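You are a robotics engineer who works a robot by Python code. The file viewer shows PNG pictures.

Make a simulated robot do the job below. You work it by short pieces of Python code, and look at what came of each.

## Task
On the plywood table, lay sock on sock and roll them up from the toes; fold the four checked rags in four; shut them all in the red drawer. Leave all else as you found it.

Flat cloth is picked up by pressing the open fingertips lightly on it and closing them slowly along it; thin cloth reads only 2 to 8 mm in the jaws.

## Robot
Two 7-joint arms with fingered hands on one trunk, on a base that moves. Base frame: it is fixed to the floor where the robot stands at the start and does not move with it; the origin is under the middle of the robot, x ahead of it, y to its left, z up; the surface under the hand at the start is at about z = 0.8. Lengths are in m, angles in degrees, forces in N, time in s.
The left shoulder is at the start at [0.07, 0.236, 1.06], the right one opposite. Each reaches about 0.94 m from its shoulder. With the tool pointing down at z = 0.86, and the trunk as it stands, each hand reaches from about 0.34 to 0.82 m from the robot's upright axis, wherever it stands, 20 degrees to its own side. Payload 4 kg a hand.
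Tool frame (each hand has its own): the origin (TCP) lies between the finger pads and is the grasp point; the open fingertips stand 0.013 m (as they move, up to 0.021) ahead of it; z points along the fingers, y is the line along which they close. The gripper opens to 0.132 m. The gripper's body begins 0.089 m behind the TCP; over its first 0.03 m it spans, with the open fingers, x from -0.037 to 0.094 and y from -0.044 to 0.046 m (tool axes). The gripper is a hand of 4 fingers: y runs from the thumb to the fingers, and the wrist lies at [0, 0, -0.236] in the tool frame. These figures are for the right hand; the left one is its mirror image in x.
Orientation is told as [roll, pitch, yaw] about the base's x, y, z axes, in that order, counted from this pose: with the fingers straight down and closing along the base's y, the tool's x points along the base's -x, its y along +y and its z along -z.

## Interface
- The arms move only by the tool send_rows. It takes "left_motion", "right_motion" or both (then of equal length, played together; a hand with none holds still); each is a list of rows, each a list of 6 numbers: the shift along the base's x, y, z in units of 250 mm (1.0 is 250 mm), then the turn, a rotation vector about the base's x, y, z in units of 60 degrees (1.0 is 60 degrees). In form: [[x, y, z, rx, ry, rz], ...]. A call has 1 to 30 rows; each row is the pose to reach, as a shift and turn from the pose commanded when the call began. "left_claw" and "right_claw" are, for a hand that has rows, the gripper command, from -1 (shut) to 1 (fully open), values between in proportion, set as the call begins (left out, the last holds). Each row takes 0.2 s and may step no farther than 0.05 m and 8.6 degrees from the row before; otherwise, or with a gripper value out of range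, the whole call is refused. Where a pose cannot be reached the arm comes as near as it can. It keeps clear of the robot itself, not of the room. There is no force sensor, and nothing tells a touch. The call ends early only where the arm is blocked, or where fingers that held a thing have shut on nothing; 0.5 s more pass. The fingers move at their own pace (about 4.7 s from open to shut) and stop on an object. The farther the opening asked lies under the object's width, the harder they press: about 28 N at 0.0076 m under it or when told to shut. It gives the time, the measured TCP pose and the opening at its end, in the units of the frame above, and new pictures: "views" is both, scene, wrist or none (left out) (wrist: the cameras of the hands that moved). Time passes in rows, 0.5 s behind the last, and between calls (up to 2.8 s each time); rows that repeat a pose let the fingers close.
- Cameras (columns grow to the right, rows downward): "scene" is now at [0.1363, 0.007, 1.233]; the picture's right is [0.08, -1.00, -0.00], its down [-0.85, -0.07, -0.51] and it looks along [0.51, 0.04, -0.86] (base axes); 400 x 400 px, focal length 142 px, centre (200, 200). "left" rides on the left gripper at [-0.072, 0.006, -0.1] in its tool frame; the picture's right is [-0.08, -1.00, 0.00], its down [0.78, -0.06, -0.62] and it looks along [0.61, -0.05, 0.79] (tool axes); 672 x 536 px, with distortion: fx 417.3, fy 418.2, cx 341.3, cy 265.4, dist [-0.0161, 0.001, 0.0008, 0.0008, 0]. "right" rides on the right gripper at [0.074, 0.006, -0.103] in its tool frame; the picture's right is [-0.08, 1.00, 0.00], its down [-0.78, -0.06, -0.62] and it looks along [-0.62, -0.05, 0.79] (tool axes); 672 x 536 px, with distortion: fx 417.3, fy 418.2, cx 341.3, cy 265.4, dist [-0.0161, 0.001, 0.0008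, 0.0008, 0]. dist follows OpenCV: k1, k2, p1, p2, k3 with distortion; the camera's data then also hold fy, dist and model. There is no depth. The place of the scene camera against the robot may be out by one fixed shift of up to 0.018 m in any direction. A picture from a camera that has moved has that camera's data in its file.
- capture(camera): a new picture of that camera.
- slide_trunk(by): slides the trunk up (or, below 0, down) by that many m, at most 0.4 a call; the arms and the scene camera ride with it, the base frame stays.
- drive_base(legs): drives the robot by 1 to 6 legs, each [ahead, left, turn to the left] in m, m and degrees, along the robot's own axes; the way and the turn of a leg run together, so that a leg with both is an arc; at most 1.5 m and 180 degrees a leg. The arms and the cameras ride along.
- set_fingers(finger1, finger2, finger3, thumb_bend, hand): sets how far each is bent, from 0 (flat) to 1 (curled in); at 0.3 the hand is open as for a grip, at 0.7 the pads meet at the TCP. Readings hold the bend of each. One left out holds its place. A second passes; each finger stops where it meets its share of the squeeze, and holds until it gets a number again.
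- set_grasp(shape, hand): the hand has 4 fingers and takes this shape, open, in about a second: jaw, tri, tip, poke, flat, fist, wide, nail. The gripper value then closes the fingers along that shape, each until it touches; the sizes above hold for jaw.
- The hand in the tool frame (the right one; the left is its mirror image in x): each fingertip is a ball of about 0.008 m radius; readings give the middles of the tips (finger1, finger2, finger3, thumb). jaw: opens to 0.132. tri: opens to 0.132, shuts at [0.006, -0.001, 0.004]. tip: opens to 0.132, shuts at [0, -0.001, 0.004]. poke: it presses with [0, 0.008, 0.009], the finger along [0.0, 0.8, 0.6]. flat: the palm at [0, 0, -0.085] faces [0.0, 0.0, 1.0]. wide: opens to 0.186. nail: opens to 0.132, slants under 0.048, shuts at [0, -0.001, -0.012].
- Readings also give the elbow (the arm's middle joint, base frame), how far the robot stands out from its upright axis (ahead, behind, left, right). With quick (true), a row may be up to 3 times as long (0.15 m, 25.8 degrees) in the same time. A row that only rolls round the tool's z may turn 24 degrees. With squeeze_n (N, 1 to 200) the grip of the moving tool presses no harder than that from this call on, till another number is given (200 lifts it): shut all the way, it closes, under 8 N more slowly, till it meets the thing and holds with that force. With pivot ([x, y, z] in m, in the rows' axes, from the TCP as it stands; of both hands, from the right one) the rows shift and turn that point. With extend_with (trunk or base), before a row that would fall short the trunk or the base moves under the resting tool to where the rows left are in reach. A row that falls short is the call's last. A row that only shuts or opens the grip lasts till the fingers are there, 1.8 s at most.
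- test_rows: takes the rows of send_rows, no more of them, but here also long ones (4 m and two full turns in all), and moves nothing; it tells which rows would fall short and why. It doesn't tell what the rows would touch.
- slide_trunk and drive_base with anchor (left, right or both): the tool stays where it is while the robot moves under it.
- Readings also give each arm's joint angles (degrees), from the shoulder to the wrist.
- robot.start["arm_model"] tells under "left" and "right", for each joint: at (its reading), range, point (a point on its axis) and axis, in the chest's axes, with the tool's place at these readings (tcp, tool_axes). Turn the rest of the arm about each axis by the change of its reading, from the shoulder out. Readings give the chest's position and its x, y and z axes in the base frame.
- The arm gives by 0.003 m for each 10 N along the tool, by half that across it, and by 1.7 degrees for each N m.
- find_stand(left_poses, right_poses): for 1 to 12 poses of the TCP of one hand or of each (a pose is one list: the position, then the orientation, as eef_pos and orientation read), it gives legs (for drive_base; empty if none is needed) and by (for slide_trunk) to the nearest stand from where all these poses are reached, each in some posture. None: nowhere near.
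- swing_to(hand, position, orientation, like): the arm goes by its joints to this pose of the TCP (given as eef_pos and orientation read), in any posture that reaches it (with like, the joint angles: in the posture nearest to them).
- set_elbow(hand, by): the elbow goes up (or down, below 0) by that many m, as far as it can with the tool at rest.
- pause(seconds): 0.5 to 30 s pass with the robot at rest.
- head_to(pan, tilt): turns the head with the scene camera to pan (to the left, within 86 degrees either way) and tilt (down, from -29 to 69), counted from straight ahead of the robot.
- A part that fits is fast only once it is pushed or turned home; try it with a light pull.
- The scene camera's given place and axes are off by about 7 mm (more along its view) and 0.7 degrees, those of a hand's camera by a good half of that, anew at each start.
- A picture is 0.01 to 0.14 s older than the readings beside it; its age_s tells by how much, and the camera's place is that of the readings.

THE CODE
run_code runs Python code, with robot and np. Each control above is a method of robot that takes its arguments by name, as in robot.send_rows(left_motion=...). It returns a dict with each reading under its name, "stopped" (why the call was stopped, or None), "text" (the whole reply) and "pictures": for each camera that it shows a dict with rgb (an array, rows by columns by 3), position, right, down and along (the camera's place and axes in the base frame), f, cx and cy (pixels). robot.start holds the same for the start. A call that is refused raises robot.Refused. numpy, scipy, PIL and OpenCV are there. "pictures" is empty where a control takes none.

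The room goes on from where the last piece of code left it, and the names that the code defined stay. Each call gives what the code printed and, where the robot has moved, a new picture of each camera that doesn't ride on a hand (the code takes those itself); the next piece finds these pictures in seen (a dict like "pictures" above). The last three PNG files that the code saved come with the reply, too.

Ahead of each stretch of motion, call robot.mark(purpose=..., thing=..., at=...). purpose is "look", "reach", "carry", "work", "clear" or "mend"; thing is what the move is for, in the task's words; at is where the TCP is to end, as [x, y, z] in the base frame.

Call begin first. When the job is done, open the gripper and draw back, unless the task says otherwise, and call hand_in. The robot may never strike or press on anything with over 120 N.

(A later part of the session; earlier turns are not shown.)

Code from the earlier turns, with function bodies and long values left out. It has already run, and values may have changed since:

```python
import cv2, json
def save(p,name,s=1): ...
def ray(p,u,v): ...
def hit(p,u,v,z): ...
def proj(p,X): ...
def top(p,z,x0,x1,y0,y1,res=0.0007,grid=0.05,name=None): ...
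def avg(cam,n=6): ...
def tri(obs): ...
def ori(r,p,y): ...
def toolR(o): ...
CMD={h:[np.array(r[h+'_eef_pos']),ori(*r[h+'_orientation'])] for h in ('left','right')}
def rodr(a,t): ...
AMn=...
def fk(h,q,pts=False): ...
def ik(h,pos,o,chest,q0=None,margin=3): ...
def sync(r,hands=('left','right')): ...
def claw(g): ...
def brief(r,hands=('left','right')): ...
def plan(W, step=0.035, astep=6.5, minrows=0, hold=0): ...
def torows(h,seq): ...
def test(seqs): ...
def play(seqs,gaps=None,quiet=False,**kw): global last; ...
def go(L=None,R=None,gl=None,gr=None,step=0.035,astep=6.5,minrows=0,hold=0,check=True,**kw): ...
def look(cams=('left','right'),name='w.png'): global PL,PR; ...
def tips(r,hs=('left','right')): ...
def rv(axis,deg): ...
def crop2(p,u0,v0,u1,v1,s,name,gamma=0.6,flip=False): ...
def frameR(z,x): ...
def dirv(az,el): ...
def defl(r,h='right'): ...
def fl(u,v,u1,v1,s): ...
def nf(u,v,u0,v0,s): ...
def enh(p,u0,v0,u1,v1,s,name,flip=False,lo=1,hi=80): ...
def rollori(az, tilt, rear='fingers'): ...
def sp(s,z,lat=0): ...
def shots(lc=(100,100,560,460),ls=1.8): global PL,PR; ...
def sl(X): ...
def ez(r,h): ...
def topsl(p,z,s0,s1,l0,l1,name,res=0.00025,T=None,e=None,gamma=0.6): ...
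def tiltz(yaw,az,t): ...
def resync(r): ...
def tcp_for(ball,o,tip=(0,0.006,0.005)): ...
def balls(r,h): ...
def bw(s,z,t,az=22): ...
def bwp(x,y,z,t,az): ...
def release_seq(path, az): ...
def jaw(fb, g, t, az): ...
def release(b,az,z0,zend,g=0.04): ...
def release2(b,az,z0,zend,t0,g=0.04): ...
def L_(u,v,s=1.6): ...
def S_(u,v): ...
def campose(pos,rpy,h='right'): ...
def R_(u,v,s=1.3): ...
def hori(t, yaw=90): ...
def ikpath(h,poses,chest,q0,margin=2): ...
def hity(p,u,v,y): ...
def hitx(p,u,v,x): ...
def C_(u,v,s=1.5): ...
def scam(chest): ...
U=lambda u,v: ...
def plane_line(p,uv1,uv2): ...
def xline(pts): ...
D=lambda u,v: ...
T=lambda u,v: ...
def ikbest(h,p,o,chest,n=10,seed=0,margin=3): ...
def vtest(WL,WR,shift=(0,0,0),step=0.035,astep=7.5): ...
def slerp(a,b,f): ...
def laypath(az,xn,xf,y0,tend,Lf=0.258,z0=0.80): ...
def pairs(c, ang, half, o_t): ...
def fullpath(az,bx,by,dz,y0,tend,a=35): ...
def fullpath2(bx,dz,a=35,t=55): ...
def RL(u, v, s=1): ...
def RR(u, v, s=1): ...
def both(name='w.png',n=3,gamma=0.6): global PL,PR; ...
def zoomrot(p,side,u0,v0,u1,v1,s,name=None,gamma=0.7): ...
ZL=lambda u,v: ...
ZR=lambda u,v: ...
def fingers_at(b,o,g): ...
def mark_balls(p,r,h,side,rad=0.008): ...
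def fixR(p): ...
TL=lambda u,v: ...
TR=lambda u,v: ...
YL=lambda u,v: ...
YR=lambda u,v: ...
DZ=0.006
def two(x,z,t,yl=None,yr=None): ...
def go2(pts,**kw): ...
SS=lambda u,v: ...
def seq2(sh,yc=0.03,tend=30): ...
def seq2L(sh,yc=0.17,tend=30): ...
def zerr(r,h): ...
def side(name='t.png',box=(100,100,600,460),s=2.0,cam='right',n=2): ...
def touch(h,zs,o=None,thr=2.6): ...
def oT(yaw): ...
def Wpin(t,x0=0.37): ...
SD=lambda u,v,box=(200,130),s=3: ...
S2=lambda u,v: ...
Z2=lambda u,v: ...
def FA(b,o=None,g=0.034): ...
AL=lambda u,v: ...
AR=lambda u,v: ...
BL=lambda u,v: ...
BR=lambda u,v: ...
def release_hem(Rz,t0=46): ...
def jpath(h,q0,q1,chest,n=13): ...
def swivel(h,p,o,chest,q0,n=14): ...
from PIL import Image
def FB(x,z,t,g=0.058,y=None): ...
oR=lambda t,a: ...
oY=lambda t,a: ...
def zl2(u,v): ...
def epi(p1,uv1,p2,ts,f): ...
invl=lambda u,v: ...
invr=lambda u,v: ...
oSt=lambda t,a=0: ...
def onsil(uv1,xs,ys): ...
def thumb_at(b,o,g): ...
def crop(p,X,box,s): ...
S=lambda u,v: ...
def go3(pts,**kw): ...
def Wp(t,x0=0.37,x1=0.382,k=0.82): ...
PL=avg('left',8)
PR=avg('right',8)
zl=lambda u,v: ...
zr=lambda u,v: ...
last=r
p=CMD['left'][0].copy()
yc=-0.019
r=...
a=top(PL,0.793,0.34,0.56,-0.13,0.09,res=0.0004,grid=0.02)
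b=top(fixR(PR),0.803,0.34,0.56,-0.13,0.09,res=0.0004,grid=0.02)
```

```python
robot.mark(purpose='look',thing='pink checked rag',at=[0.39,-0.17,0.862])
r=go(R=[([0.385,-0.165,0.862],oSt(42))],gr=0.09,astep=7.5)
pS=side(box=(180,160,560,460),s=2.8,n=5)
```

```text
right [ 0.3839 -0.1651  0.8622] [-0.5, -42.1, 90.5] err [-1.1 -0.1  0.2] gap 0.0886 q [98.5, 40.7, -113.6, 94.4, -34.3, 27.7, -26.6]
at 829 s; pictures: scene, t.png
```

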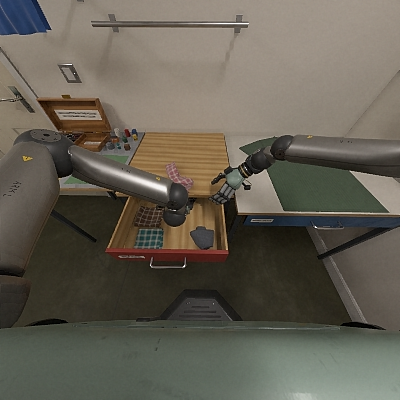

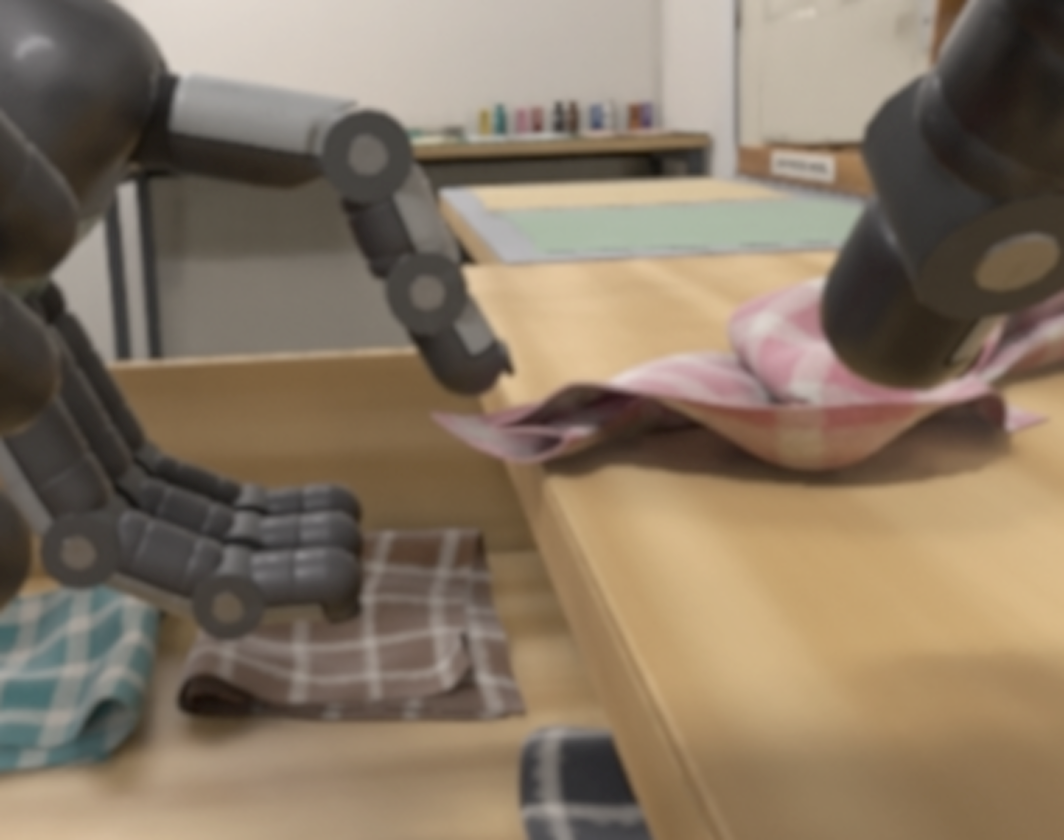

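```python
p5=fixR(pS); box5=(180,160,560,460)
p5l=dict(p5); p5l['position']=np.array(p5['position'])-[0,0,DZ]
inva=lambda u,v:((v-0)*3,(671-u-80)*3)
for nm,uv in [('tip',(432,413)),('low',(520,462)),('in',(565,437)),('in2',(490,425)),('ridge',(575,386))]:
    print(nm); epi(p5l,SD(*uv,box5,2.8),PL,np.arange(0.235,0.32,0.01),inva)
print('thumb',crop(p5l,balls(r,'left')[3],box5,2.8),'mid',crop(p5l,balls(r,'left')[1],box5,2.8))
pS=side(box=(320,270,430,350),s=9,n=10)
```

```text
tip
   [ 0.388 -0.064  0.817] [1077.  623.]
   [ 0.388 -0.054  0.814] [1008.  627.]
   [ 0.389 -0.044  0.812] [935. 631.]
   [ 0.389 -0.035  0.809] [857. 636.]
   [ 0.39  -0.025  0.807] [774. 641.]
   [ 0.39  -0.016  0.804] [686. 646.]
   [ 0.391 -0.006  0.801] [591. 652.]
   [0.391 0.004 0.799] [489. 658.]
   [0.392 0.013 0.796] [380. 665.]
low
   [ 0.405 -0.068  0.807] [985. 615.]
   [ 0.406 -0.059  0.804] [918. 618.]
   [ 0.407 -0.049  0.801] [848. 621.]
   [ 0.408 -0.04   0.798] [775. 625.]
   [ 0.41  -0.03   0.795] [698. 628.]
   [ 0.411 -0.021  0.792] [618. 632.]
   [ 0.412 -0.012  0.789] [534. 636.]
   [ 0.413 -0.002  0.786] [446. 640.]
   [0.414 0.007 0.783] [353. 645.]
in
   [ 0.414 -0.068  0.812] [966. 549.]
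   [ 0.415 -0.059  0.809] [900. 548.]
   [ 0.417 -0.049  0.806] [830. 547.]
   [ 0.419 -0.04   0.803] [758. 546.]
   [ 0.42 -0.03  0.8 ] [683. 544.]
   [ 0.422 -0.021  0.797] [604. 543.]
   [ 0.423 -0.012  0.795] [521. 542.]
   [ 0.425 -0.002  0.792] [435. 540.]
   [0.427 0.007 0.789] [345. 539.]
in2
   [ 0.399 -0.065  0.814] [1021.  590.]
   [ 0.4   -0.056  0.812] [953. 592.]
   [ 0.401 -0.046  0.809] [881. 594.]
   [ 0.402 -0.037  0.806] [806. 595.]
   [ 0.403 -0.027  0.803] [726. 597.]
   [ 0.404 -0.018  0.801] [641. 599.]
   [ 0.405 -0.008  0.798] [552. 601.]
   [0.406 0.002 0.795] [457. 604.]
   [0.407 0.011 0.792] [357. 606.]
ridge
   [ 0.416 -0.066  0.821] [981. 475.]
   [ 0.418 -0.056  0.819] [914. 469.]
   [ 0.42  -0.047  0.816] [844. 462.]
   [ 0.422 -0.037  0.814] [770. 456.]
   [ 0.423 -0.028  0.812] [693. 449.]
   [ 0.425 -0.018  0.809] [612. 441.]
   [ 0.427 -0.009  0.807] [527. 434.]
   [0.429 0.001 0.804] [437. 426.]
   [0.43  0.01  0.802] [344. 418.]
thumb [463. 346.] mid [329. 532.]
at 829 s; pictures: t.png
```

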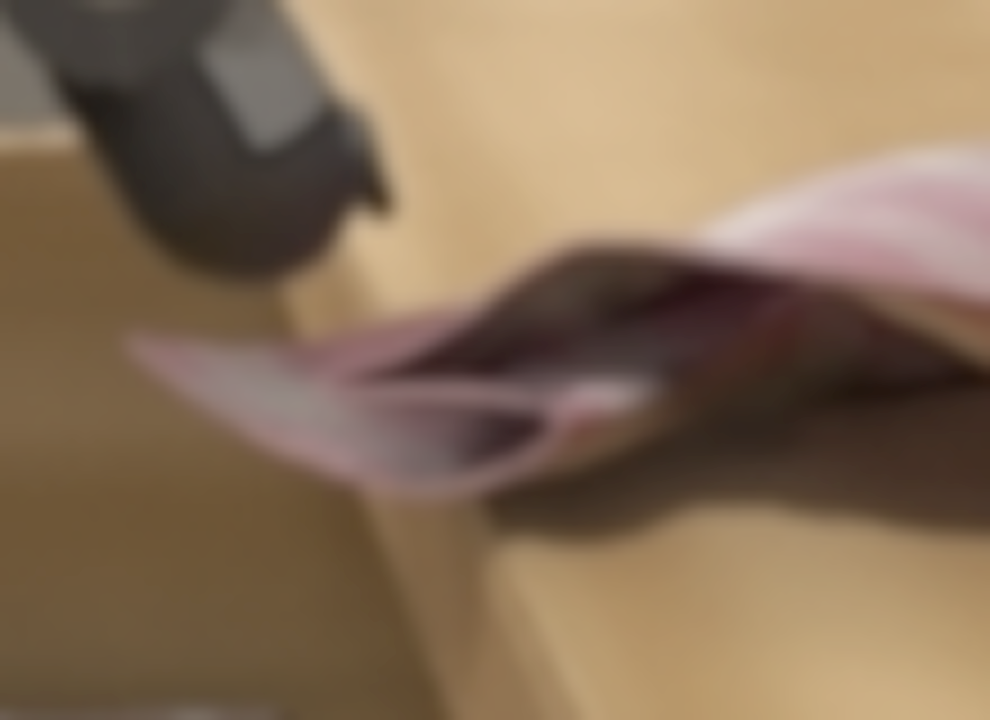

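```python
PL1=PL; yc=-0.012
robot.mark(purpose='reach',thing='pink checked rag',at=[0.40,yc,0.806])
r=go(L=[fingers_at([0.384,-0.014,0.773],hori(50),0.04),fingers_at([0.399,yc,0.777],hori(50),0.036)],gl=0.036,step=0.012)
print(balls(r,'left'))
PL=avg('left',5); zoomrot(PL,'L',60,180,400,480,3,'a.png')
pS=side(box=(260,230,440,380),s=5.5,n=5)
```

```text
left [ 0.4108 -0.0123  0.8012] [-49.9, -0.1, 89.9] err [-1.1 -0.3  1.1] gap 0.0354 q [94.5, 22.6, -120.5, 112.9, -58.8, -56.9, -3.8]
[[ 0.3978  0.0103  0.7782]
 [ 0.3982 -0.0123  0.7778]
 [ 0.3979 -0.0352  0.7775]
 [ 0.4309 -0.0127  0.819 ]]
at 830 s; pictures: scene, a.png, t.png
```

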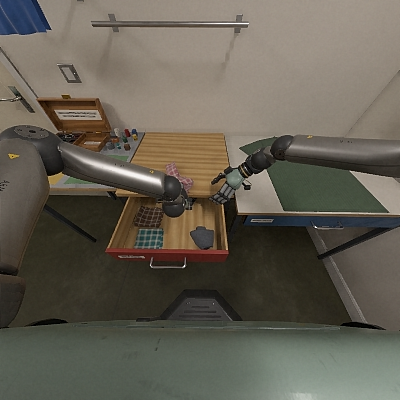

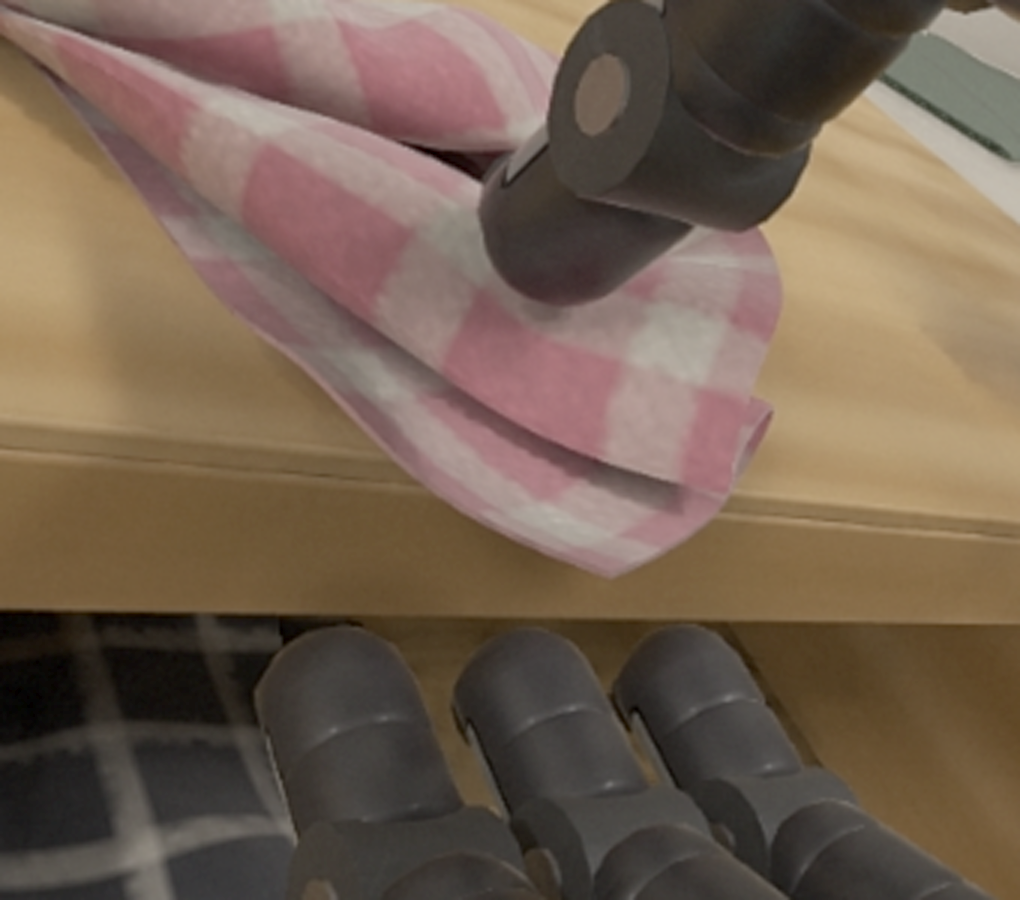

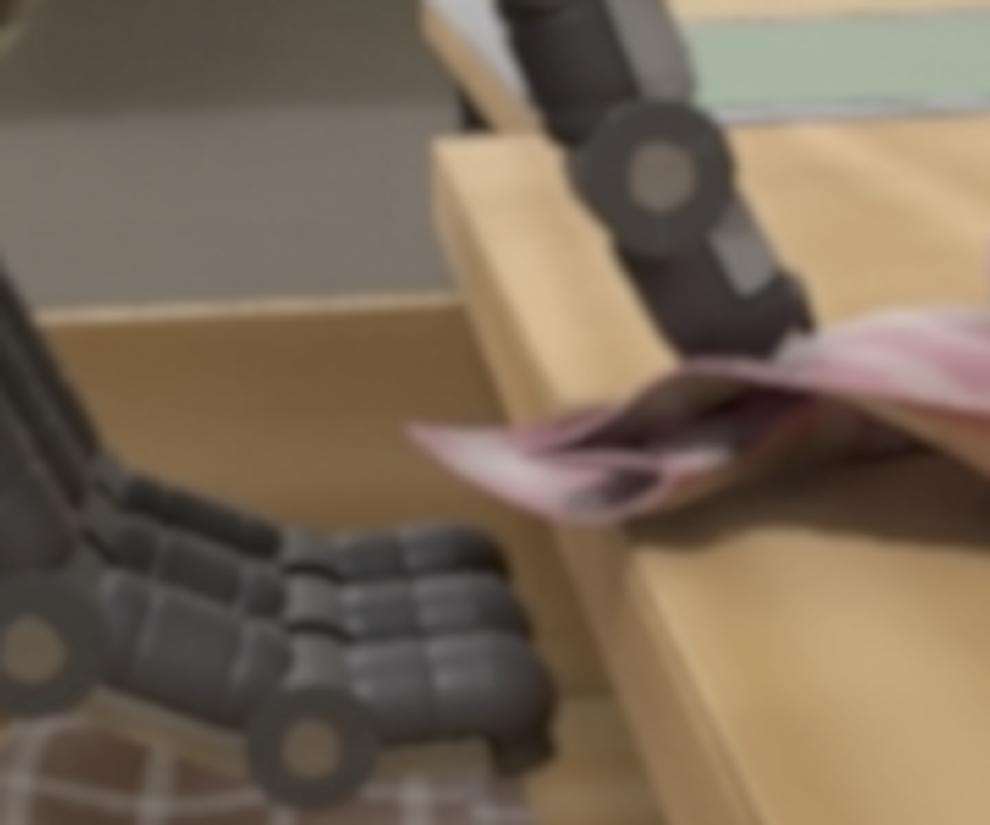

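```python
p6=dict(fixR(pS)); p6['position']=np.array(p6['position'])-[0,0,DZ]; box6=(260,230,440,380)
zl=lambda u,v: RL(60+u/3,180+v/3)
P,res=tri([(PL,*zl(612,577)),(p6,*SD(407,430,box6,5.5))]); print(P,res)
print('R',tri([(PL,*zl(728,497)),(p6,*SD(540,455,box6,5.5))]))
for nm,uv in [('Redge',(680,485)),('Redge',(600,458)),('Redge',(500,413)),('Pleft',(500,530)),('Pleft',(410,475)),('Pright',(715,515)),('cross',(625,555))]:
    print(nm,hit(PL,*zl(*uv),0.802).round(4),hit(PL,*zl(*uv),0.798).round(4))
for X in [(0.406,-0.012,0.800),(0.404,-0.014,0.80),(0.406,-0.016,0.80),(0.409,-0.012,0.799)]:
    u,v=proj(PL,np.array(X)); print(X,np.round([(v-60)*3,(671-u-180)*3]))
```

```text
[ 0.3915 -0.0066  0.8016] [array([-3.7,  0.6]), array([-1. ,  0.9])]
R (array([ 0.4049, -0.0285,  0.8024]), [array([ 1.8, -0.2]), array([ 0.6, -0.7])])
Redge [ 0.4059 -0.0229  0.802 ] [ 0.4109 -0.0285  0.798 ]
Redge [ 0.4092 -0.0145  0.802 ] [ 0.4144 -0.0195  0.798 ]
Redge [ 0.415  -0.0053  0.802 ] [ 0.4206 -0.0097  0.798 ]
Pleft [0.398  0.0023 0.802 ] [ 0.4024 -0.0016  0.798 ]
Pleft [0.4045 0.0085 0.802 ] [0.4094 0.005  0.798 ]
Pright [ 0.4015 -0.0248  0.802 ] [ 0.4062 -0.0305  0.798 ]
cross [ 0.3953 -0.0098  0.802 ] [ 0.3996 -0.0145  0.798 ]
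(0.406, -0.012, 0.8) [585. 493.]
(0.404, -0.014, 0.8) [610. 508.]
(0.406, -0.016, 0.8) [617. 495.]
(0.409, -0.012, 0.799) [568. 481.]
at 830 s; pictures: none, as the robot has not moved
```

```python
yc=-0.009
gs=[0.033,0.028,0.022,0.017,0.011,0.006,0.001,0.0,0.0]
zs=[0.784,0.790,0.795,0.798,0.800,0.800,0.800,0.800,0.800]
seq={'left':[fingers_at([0.3988,yc,z],hori(50),g) for z,g in zip(zs,gs)]}
r=play(seq,{'left':0.0},squeeze_n=8)
print(balls(r,'left'),r['left_bend'])
PL=avg('left',5); zoomrot(PL,'L',60,180,400,480,3,'a.png')
pS=side(box=(260,230,440,380),s=5.5,n=5)
```

```text
left [ 0.3991 -0.0093  0.8102] [-49.9, 0.0, 89.8] err [-1.  -0.3  0.9] gap 0.0 q [94.8, 23.1, -119.2, 115.8, -63.5, -57.6, 0.3]
[[ 0.401   0.014   0.8046]
 [ 0.3988 -0.0096  0.7991]
 [ 0.4036 -0.032   0.8069]
 [ 0.4087 -0.0083  0.814 ]] [0.72, 0.69, 0.73, 0.7]
at 833 s; pictures: scene, a.png, t.png
```

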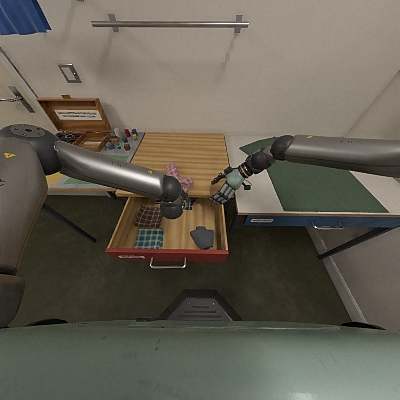

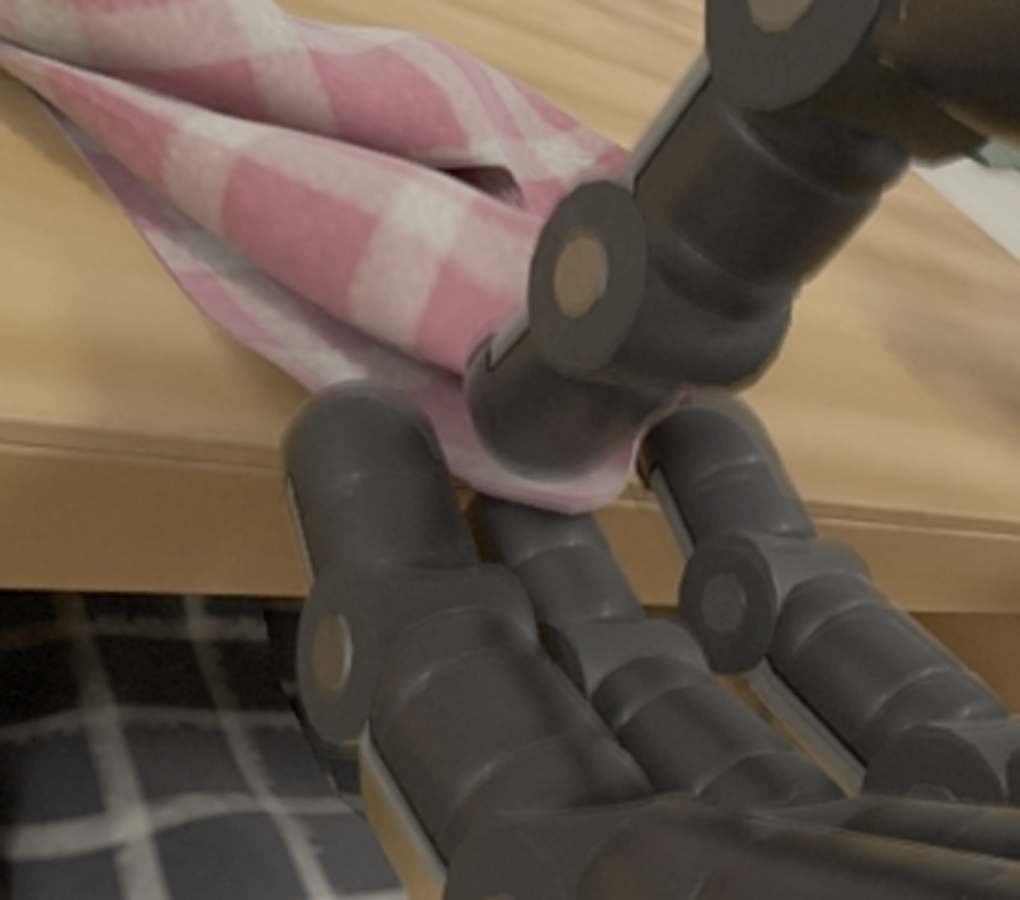

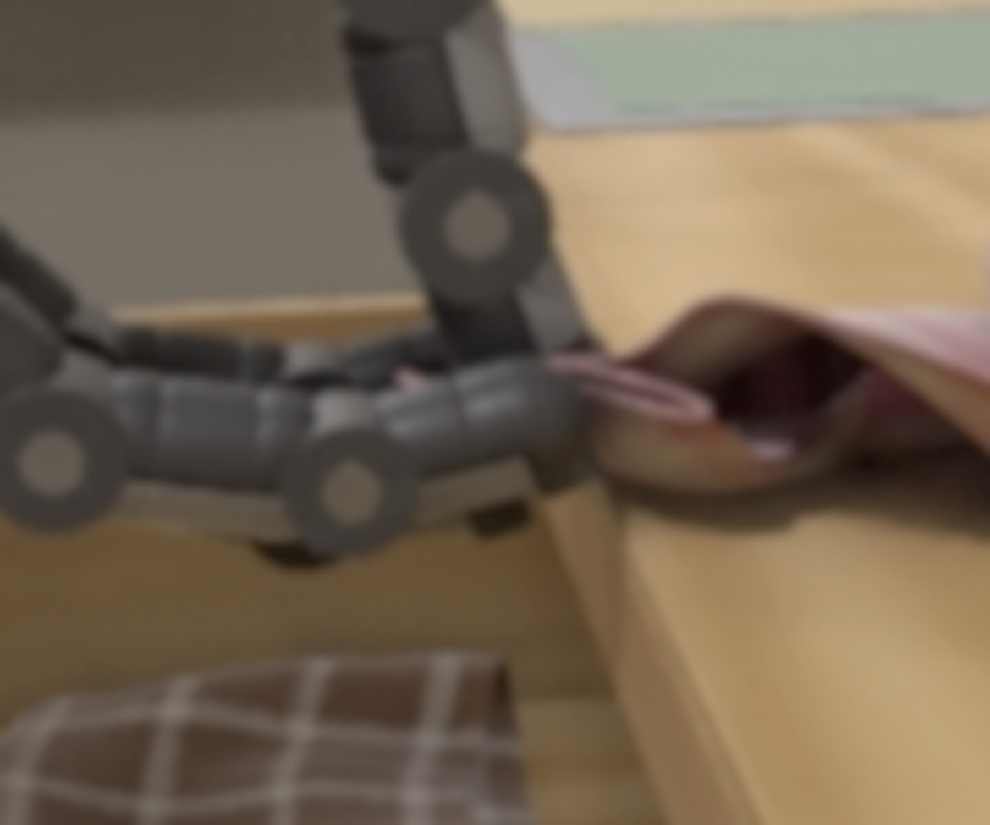

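```python
WL=[([0.42,-0.005,0.87],hori(52)),([0.465,0.005,1.02],hori(57)),([0.465,0.005,1.18],hori(62))]
WR=[([0.39,-0.175,0.875],oSt(44)),([0.43,-0.195,0.925],oSt(50)),([0.46,-0.20,0.96],oSt(55))]
robot.mark(purpose='work',thing='pink checked rag',at=[0.465,0.005,1.18])
r=go(L=WL,R=WR,step=[0.014,0.022,0.022],astep=7)
```

```text
left [0.4643 0.0044 1.1812] [-62.2, -0.1, 89.9] err [-0.7 -0.6  1.2] gap 0.0 q [137.4, 28.6, -110.1, 114.3, -70.4, -23.1, -5.7]
right [ 0.4589 -0.1996  0.9613] [0.2, -54.9, 89.7] err [-1.1  0.4  1.3] gap 0.0886 q [100.0, 40.5, -108.8, 76.4, -33.3, 49.5, -29.3]
at 838 s; pictures: scene
```

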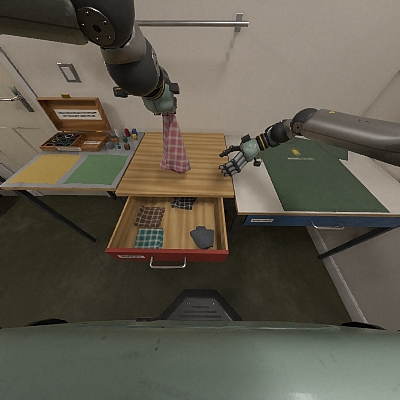

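```python
pS=side(box=(200,0,480,500),s=2.2,n=2); both(n=2)
ps=avg('scene',5); Image.fromarray(ps['rgb'][100:195,140:220]).resize((800,950),Image.LANCZOS).save('s.png')
```

```text
at 841 s; pictures: t.png, w.png, s.png
```

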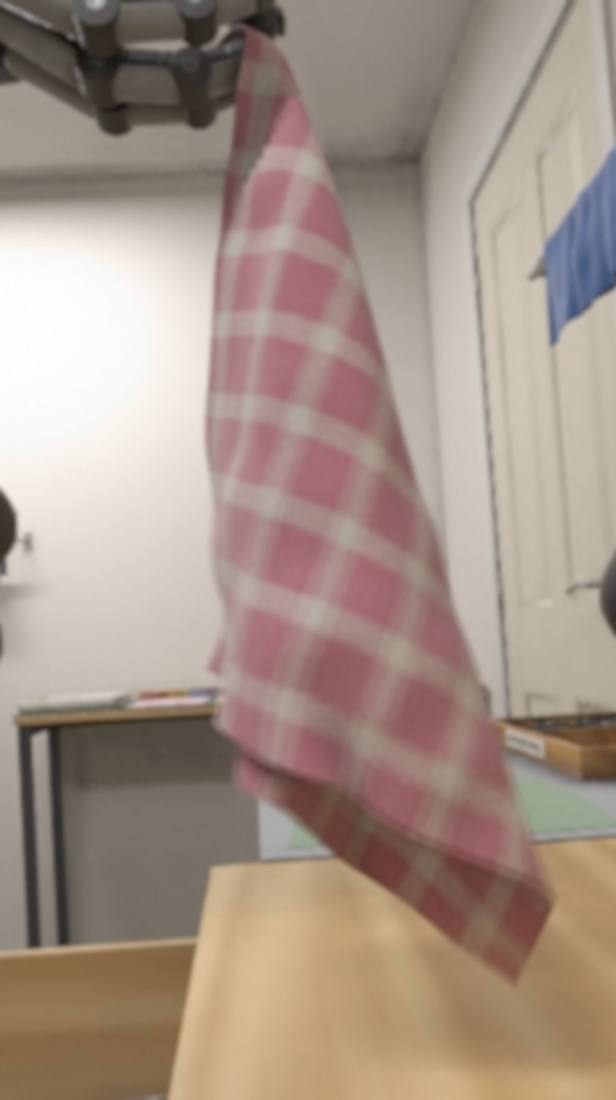

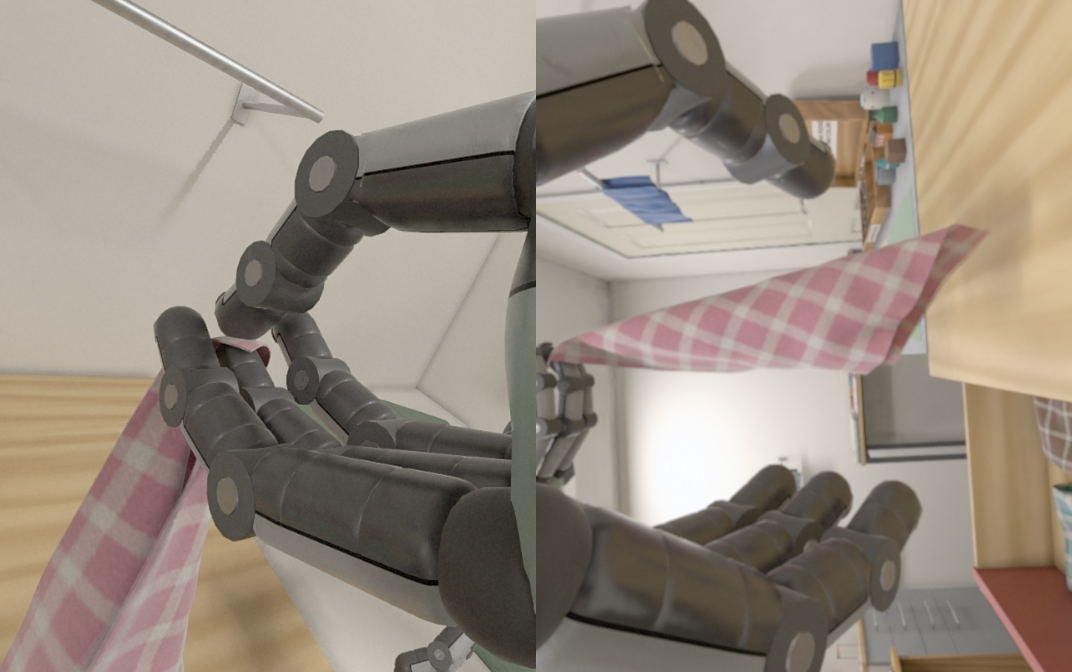

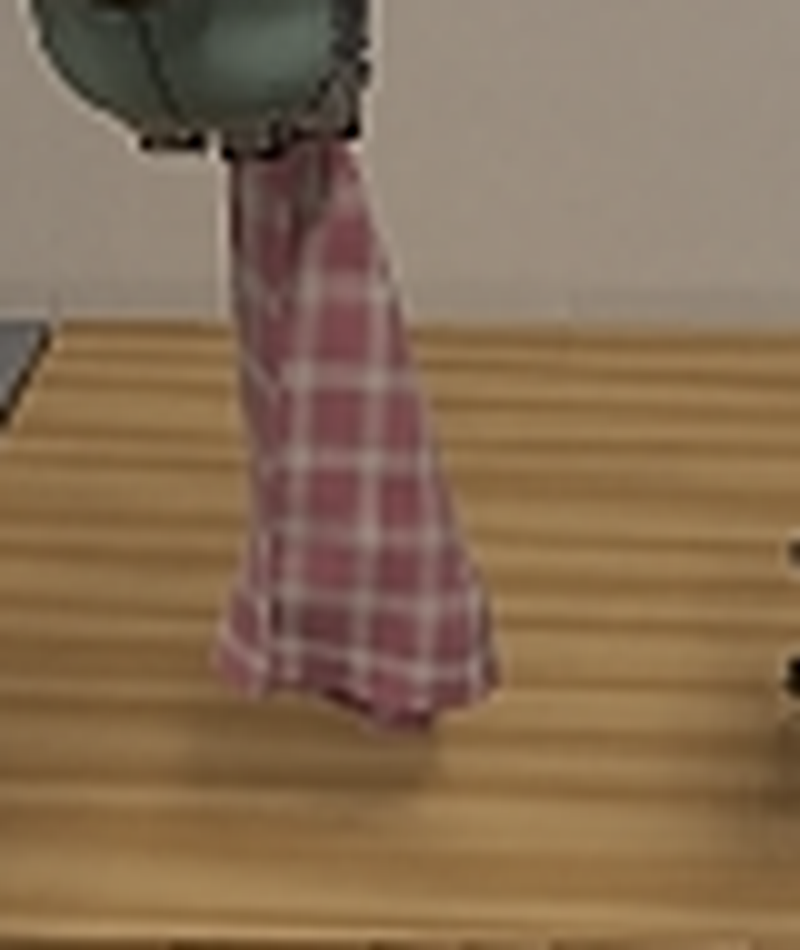

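```python
PL=avg('left',4); zoomrot(PL,'L',0,330,300,672,3,'a.png')
ps=avg('scene',16); Image.fromarray(ps['rgb'][110:180,150:200]).resize((750,1050),Image.LANCZOS).save('s.png')
pS0=avg('right',3)
for yaw,t in ((45,62),(60,62),(60,50),(75,50)):
    print(yaw,t,vtest([([0.465,0.03,1.18],oY(t,yaw))],None))
oF=lambda t,a: rv([0,0,1],a)*ori(0,-t,0)
print(vtest(None,[([0.37,-0.12,1.0],oF(58,35)),([0.36,0.0,1.03],oF(60,0))]))
```

```text
45 62 (7, 'every row is in reach')
60 62 (8, "left hand would fall short: row 7, 8 (row 7: the arm would meet the robot's body; short by 0.003 m and 6.0 degrees; the last pose is in reach with the trunk moved by -0.3 m; with extend_with the robot looks for a place from which the rows are in reach)")
60 50 (9, "left hand would fall short: row 9 (row 9: the arm would meet the robot's body; short by 0.003 m and 8.0 degrees; the last pose is in reach with the trunk moved by 0.15 m; with extend_with the robot looks for a place from which the rows are in reach)")
75 50 (11, "left hand would fall short: row 8, 9, 10, 11 (row 8: the arm would meet the robot's body; short by 0.001 m and 3.0 degrees; no clear posture reaches the last pose from here; it does with the base -0.071 m ahead and -0.071 to the left and the trunk moved by 0.15; it does with the tool turned by [-5.0, -19.0, -23.0] degrees about the base axes; with extend_with the robot looks for a place from which the rows are in reach)")
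(13, 'every row is in reach')
at 843 s; pictures: scene, a.png, s.png
```

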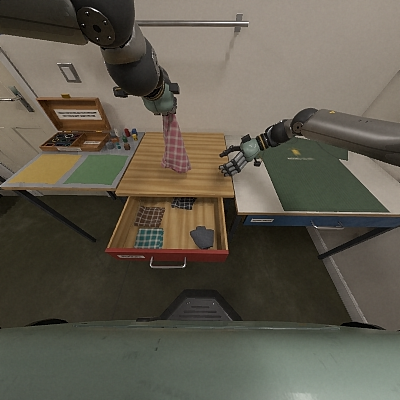

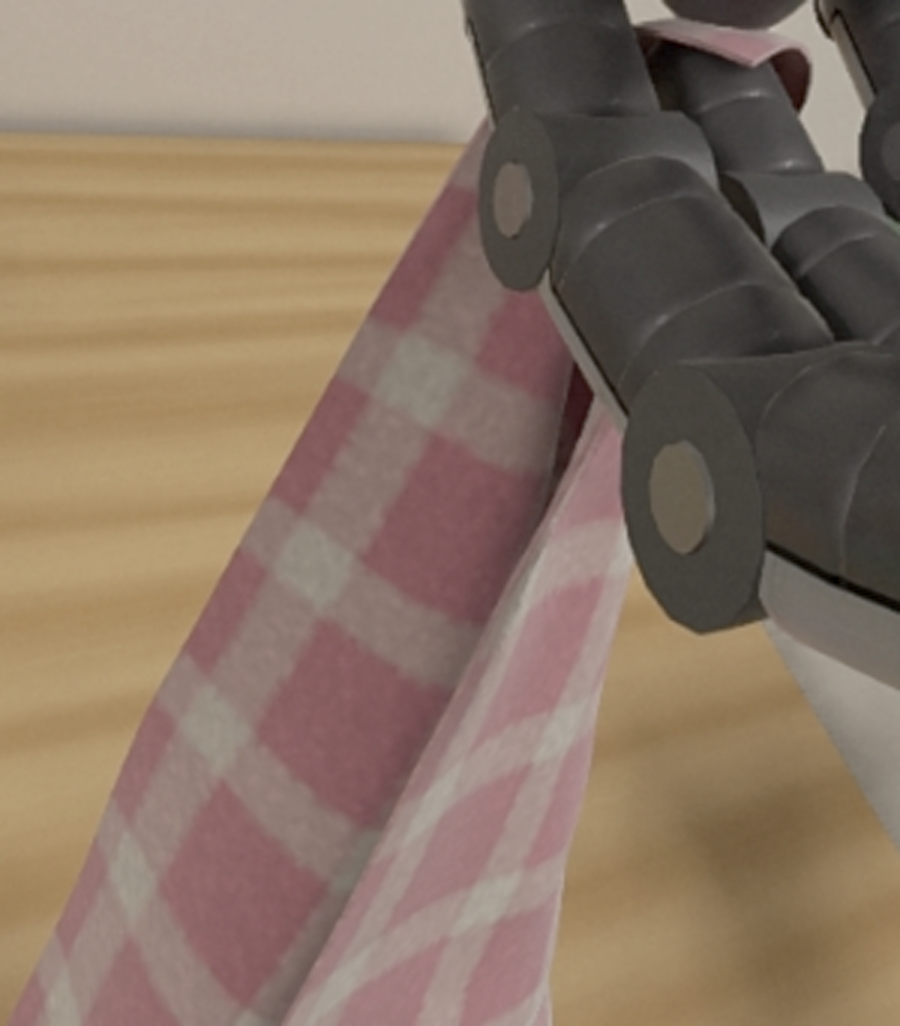

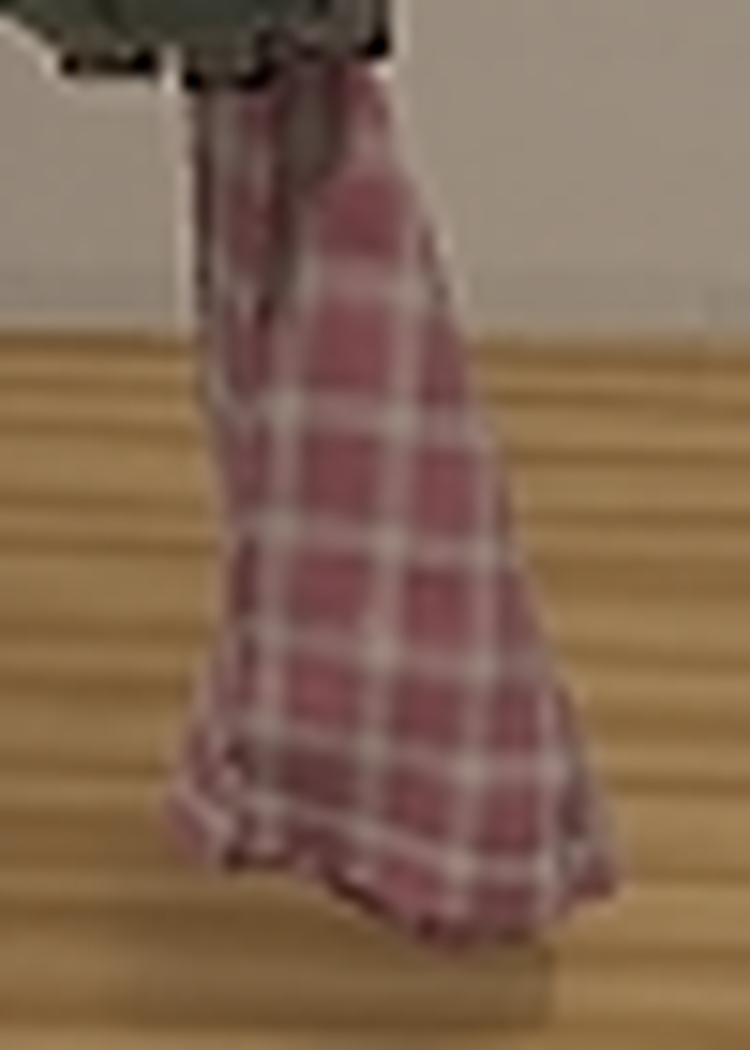

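```python
WL=[([0.467,0.008,1.18],oY(62,18)),([0.47,0.012,1.18],oY(62,42))]
WR=[([0.375,-0.14,0.99],oF(58,42)),([0.36,-0.015,1.03],oF(58,0))]
print(vtest(WL,WR))
robot.mark(purpose='reach',thing='pink checked rag',at=[0.45,0.0,0.96])
r=go(L=WL,R=WR,gr=0.06,astep=7); print(r['left_elbow'],r['right_elbow'])
```

```text
(13, 'every row is in reach')
left [0.4691 0.0117 1.1815] [-62.1, -0.2, 131.9] err [-0.9 -0.3  1.5] gap 0.0 q [145.7, -12.8, -134.7, 84.6, -82.0, 9.3, 27.2]
right [ 0.3579 -0.0147  1.0318] [-0.4, -58.2, 0.0] err [-2.1  0.3  1.8] gap 0.06 q [128.2, -11.9, -107.4, 109.6, -84.4, -23.0, 123.1]
[0.0851, 0.033, 1.4188] [0.1438, -0.239, 1.355]
at 846 s; pictures: scene
```

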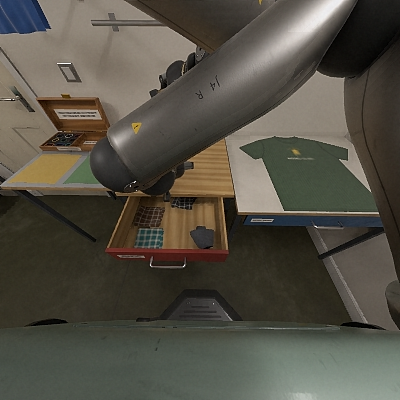

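```python
pS=side(box=(130,0,560,536),s=2,n=3)
ps=avg('scene',5); Image.fromarray(ps['rgb'][90:200,130:230]).resize((800,880),Image.LANCZOS).save('s.png')
```

```text
at 847 s; pictures: t.png, s.png
```

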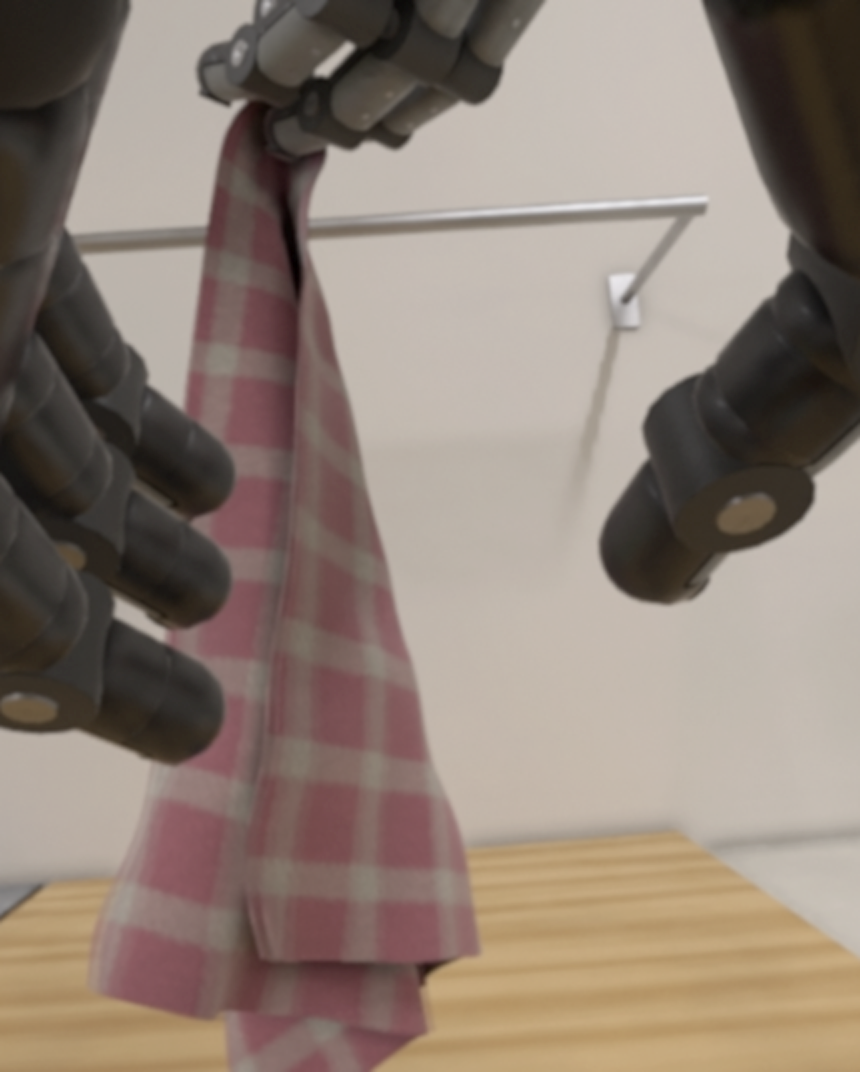

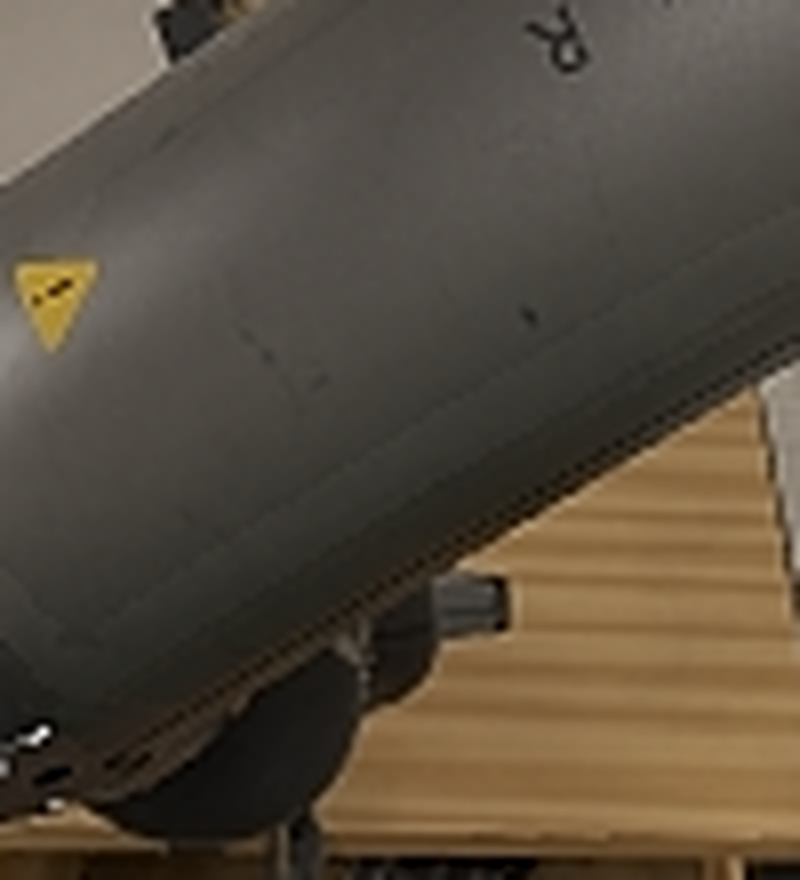

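```python
boxA=(130,0,560,536)
pS=side(box=boxA,s=2,n=3); pA=fixR(pS)
Rz=rv([0,0,1],42); T1=np.array([0.4643,0.0044,1.1812+DZ]); T2=np.array([0.4691,0.0117,1.1815+DZ])
p0=fixR(pS0); pv=dict(p0); pv['position']=Rz.apply(np.array(p0['position'])-T1)+T2
for k in ('right','down','along'): pv[k]=Rz.apply(np.array(p0[k]))
box=(200,0,480,500)
a=pS0['rgb'][::-1,::-1][250:400,270:400]; Image.fromarray(cv2.resize(np.ascontiguousarray(a),None,fx=6.5,fy=6.5,interpolation=cv2.INTER_CUBIC)).save('a.png')
invs=lambda u,v:(((671-u)-270)*6.5,((535-v)-250)*6.5)
for nm,uv in [('B',(262,958)),('D',(428,1032)),('Dbot',(215,1018)),('Bbot',(480,955))]:
    print(nm); epi(pA,SD(*uv,boxA,2),pv,np.arange(0.18,0.29,0.01),invs)
```

```text
B
   [0.398 0.016 0.957] [  8. 276.]
   [0.407 0.017 0.954] [ 62. 297.]
   [0.417 0.018 0.951] [118. 318.]
   [0.426 0.02  0.947] [176. 340.]
   [0.435 0.021 0.944] [235. 363.]
   [0.445 0.022 0.941] [295. 386.]
   [0.454 0.023 0.937] [358. 410.]
   [0.463 0.025 0.934] [422. 435.]
   [0.473 0.026 0.93 ] [489. 460.]
   [0.482 0.027 0.927] [557. 486.]
   [0.491 0.028 0.924] [627. 513.]
D
   [ 0.394 -0.015  0.943] [-181.  395.]
   [ 0.403 -0.015  0.939] [-137.  426.]
   [ 0.412 -0.016  0.935] [-92. 458.]
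   [ 0.421 -0.016  0.931] [-44. 491.]
   [ 0.43  -0.017  0.927] [  4. 526.]
   [ 0.439 -0.017  0.923] [ 55. 562.]
   [ 0.448 -0.017  0.918] [108. 599.]
   [ 0.457 -0.018  0.914] [163. 638.]
   [ 0.466 -0.018  0.91 ] [220. 678.]
   [ 0.475 -0.019  0.906] [280. 720.]
   [ 0.484 -0.019  0.902] [342. 764.]
Dbot
   [0.393 0.024 0.949] [ 33. 333.]
   [0.402 0.026 0.945] [ 88. 357.]
   [0.412 0.028 0.941] [144. 382.]
   [0.421 0.03  0.938] [201. 407.]
   [0.43  0.031 0.934] [260. 433.]
   [0.439 0.033 0.93 ] [320. 460.]
   [0.448 0.035 0.926] [382. 487.]
   [0.457 0.036 0.922] [446. 515.]
   [0.466 0.038 0.918] [511. 544.]
   [0.475 0.04  0.915] [577. 573.]
   [0.484 0.042 0.911] [646. 603.]
Bbot
   [ 0.397 -0.026  0.955] [-236.  310.]
   [ 0.407 -0.027  0.951] [-194.  336.]
   [ 0.416 -0.028  0.948] [-152.  363.]
   [ 0.425 -0.029  0.944] [-107.  391.]
   [ 0.435 -0.03   0.941] [-61. 419.]
   [ 0.444 -0.031  0.937] [-12. 450.]
   [ 0.453 -0.032  0.934] [ 39. 481.]
   [ 0.463 -0.033  0.93 ] [ 92. 514.]
   [ 0.472 -0.034  0.927] [147. 549.]
   [ 0.481 -0.036  0.923] [206. 585.]
   [ 0.49  -0.037  0.92 ] [267. 623.]
at 847 s; pictures: t.png, a.png
```

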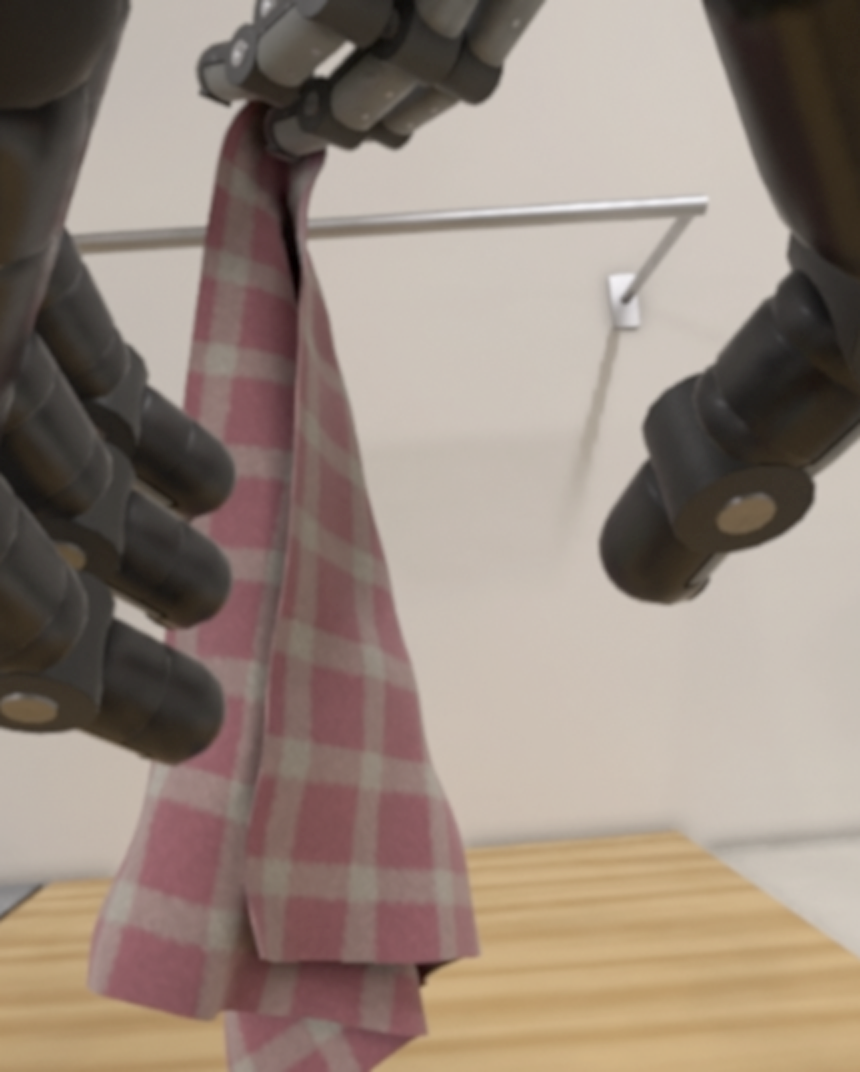

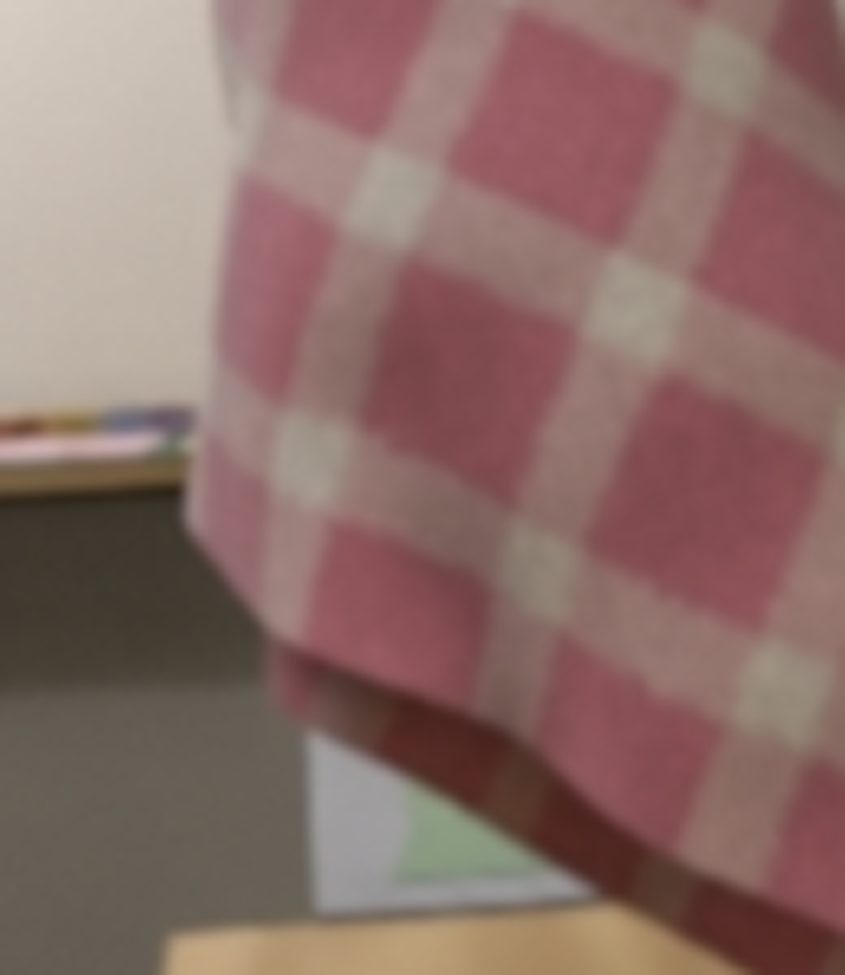

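```python
oG=oF(60,0); gG=0.05
pre=fingers_at([0.418,0.040,0.972],oG,gG)
print(vtest(None,[pre,fingers_at([0.462,0.038,0.965],oG,gG),fingers_at([0.474,0.018,0.957],oG,gG)]))
r=go(R=[pre],gr=gG,step=0.02)
print(balls(r,'right'))
boxB=(130,100,560,536); pS=side(box=boxB,s=2.3,n=3); pB=fixR(pS)
```

```text
(5, 'right hand would fall short: row 2, 3, 4, 5 (row 2: the arm would meet the other arm; short by 0.014 m and 0.0 degrees; another posture of the arm reaches the last pose; with extend_with the robot looks for a place from which the rows are in reach)')
right hand would fall short: row 4, 5 (row 4: the arm would meet the robot's body; short by 0.004 m and 0.0 degrees; another posture of the arm reaches the last pose; with extend_with the robot looks for a place from which the rows are in reach)
Traceback (most recent call last):
  File "code345", line 4, in <module>
    r=go(R=[pre],gr=gG,step=0.02)
  File "code7", line 60, in go
    if 'would fall short' in t: print(t); raise RuntimeError('unreachable')
                                          ^^^^^^^^^^^^^^^^^^^^^^^^^^^^^^^^^
RuntimeError: unreachable
at 847 s; pictures: scene
```

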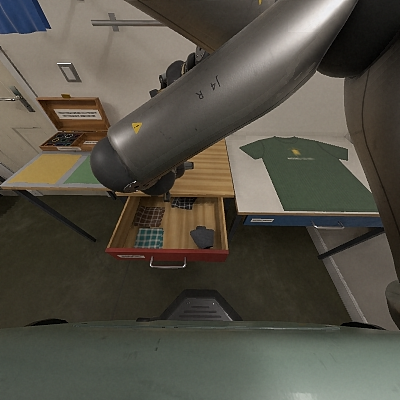

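```python
ch=np.array(last['chest position'])
print(AMn['right']['rng'])
print(ikbest('right',CMD['right'][0],CMD['right'][1],ch,n=30))
tg=fingers_at([0.474,0.018,0.957],oG,gG)
print(ikbest('right',tg[0],oG,ch,n=30))
print(ikbest('right',[0.40,-0.2,1.13],hori(62),ch,n=30))
```

```text
[[ -66.  170.]
 [ -23.  147.]
 [-147.  147.]
 [   2.  144.]
 [ -84.   84.]
 [-115.  115.]
 [-172.  172.]]
[([137, -15, -115, 111, -72, -18, 125], [0.11, -0.22, 1.39])]
[([109, -7, -114, 90, -73, -40, 100], [0.2, -0.26, 1.26]), ([57, 7, -68, 98, -2, -91, -20], [0.18, -0.35, 0.98]), ([57, 5, -61, 97, -30, -91, 2], [0.18, -0.34, 0.98]), ([59, 6, -76, 96, 34, -91, -48], [0.18, -0.34, 0.98])]
[([144, 23, -118, 128, -69, -25, 13], [0.08, -0.44, 1.41]), ([43, 6, -26, 130, -8, -111, -146], [0.14, -0.36, 0.92]), ([51, 18, -40, 130, 18, -112, -154], [0.16, -0.42, 0.96])]
at 847 s; pictures: none, as the robot has not moved
```

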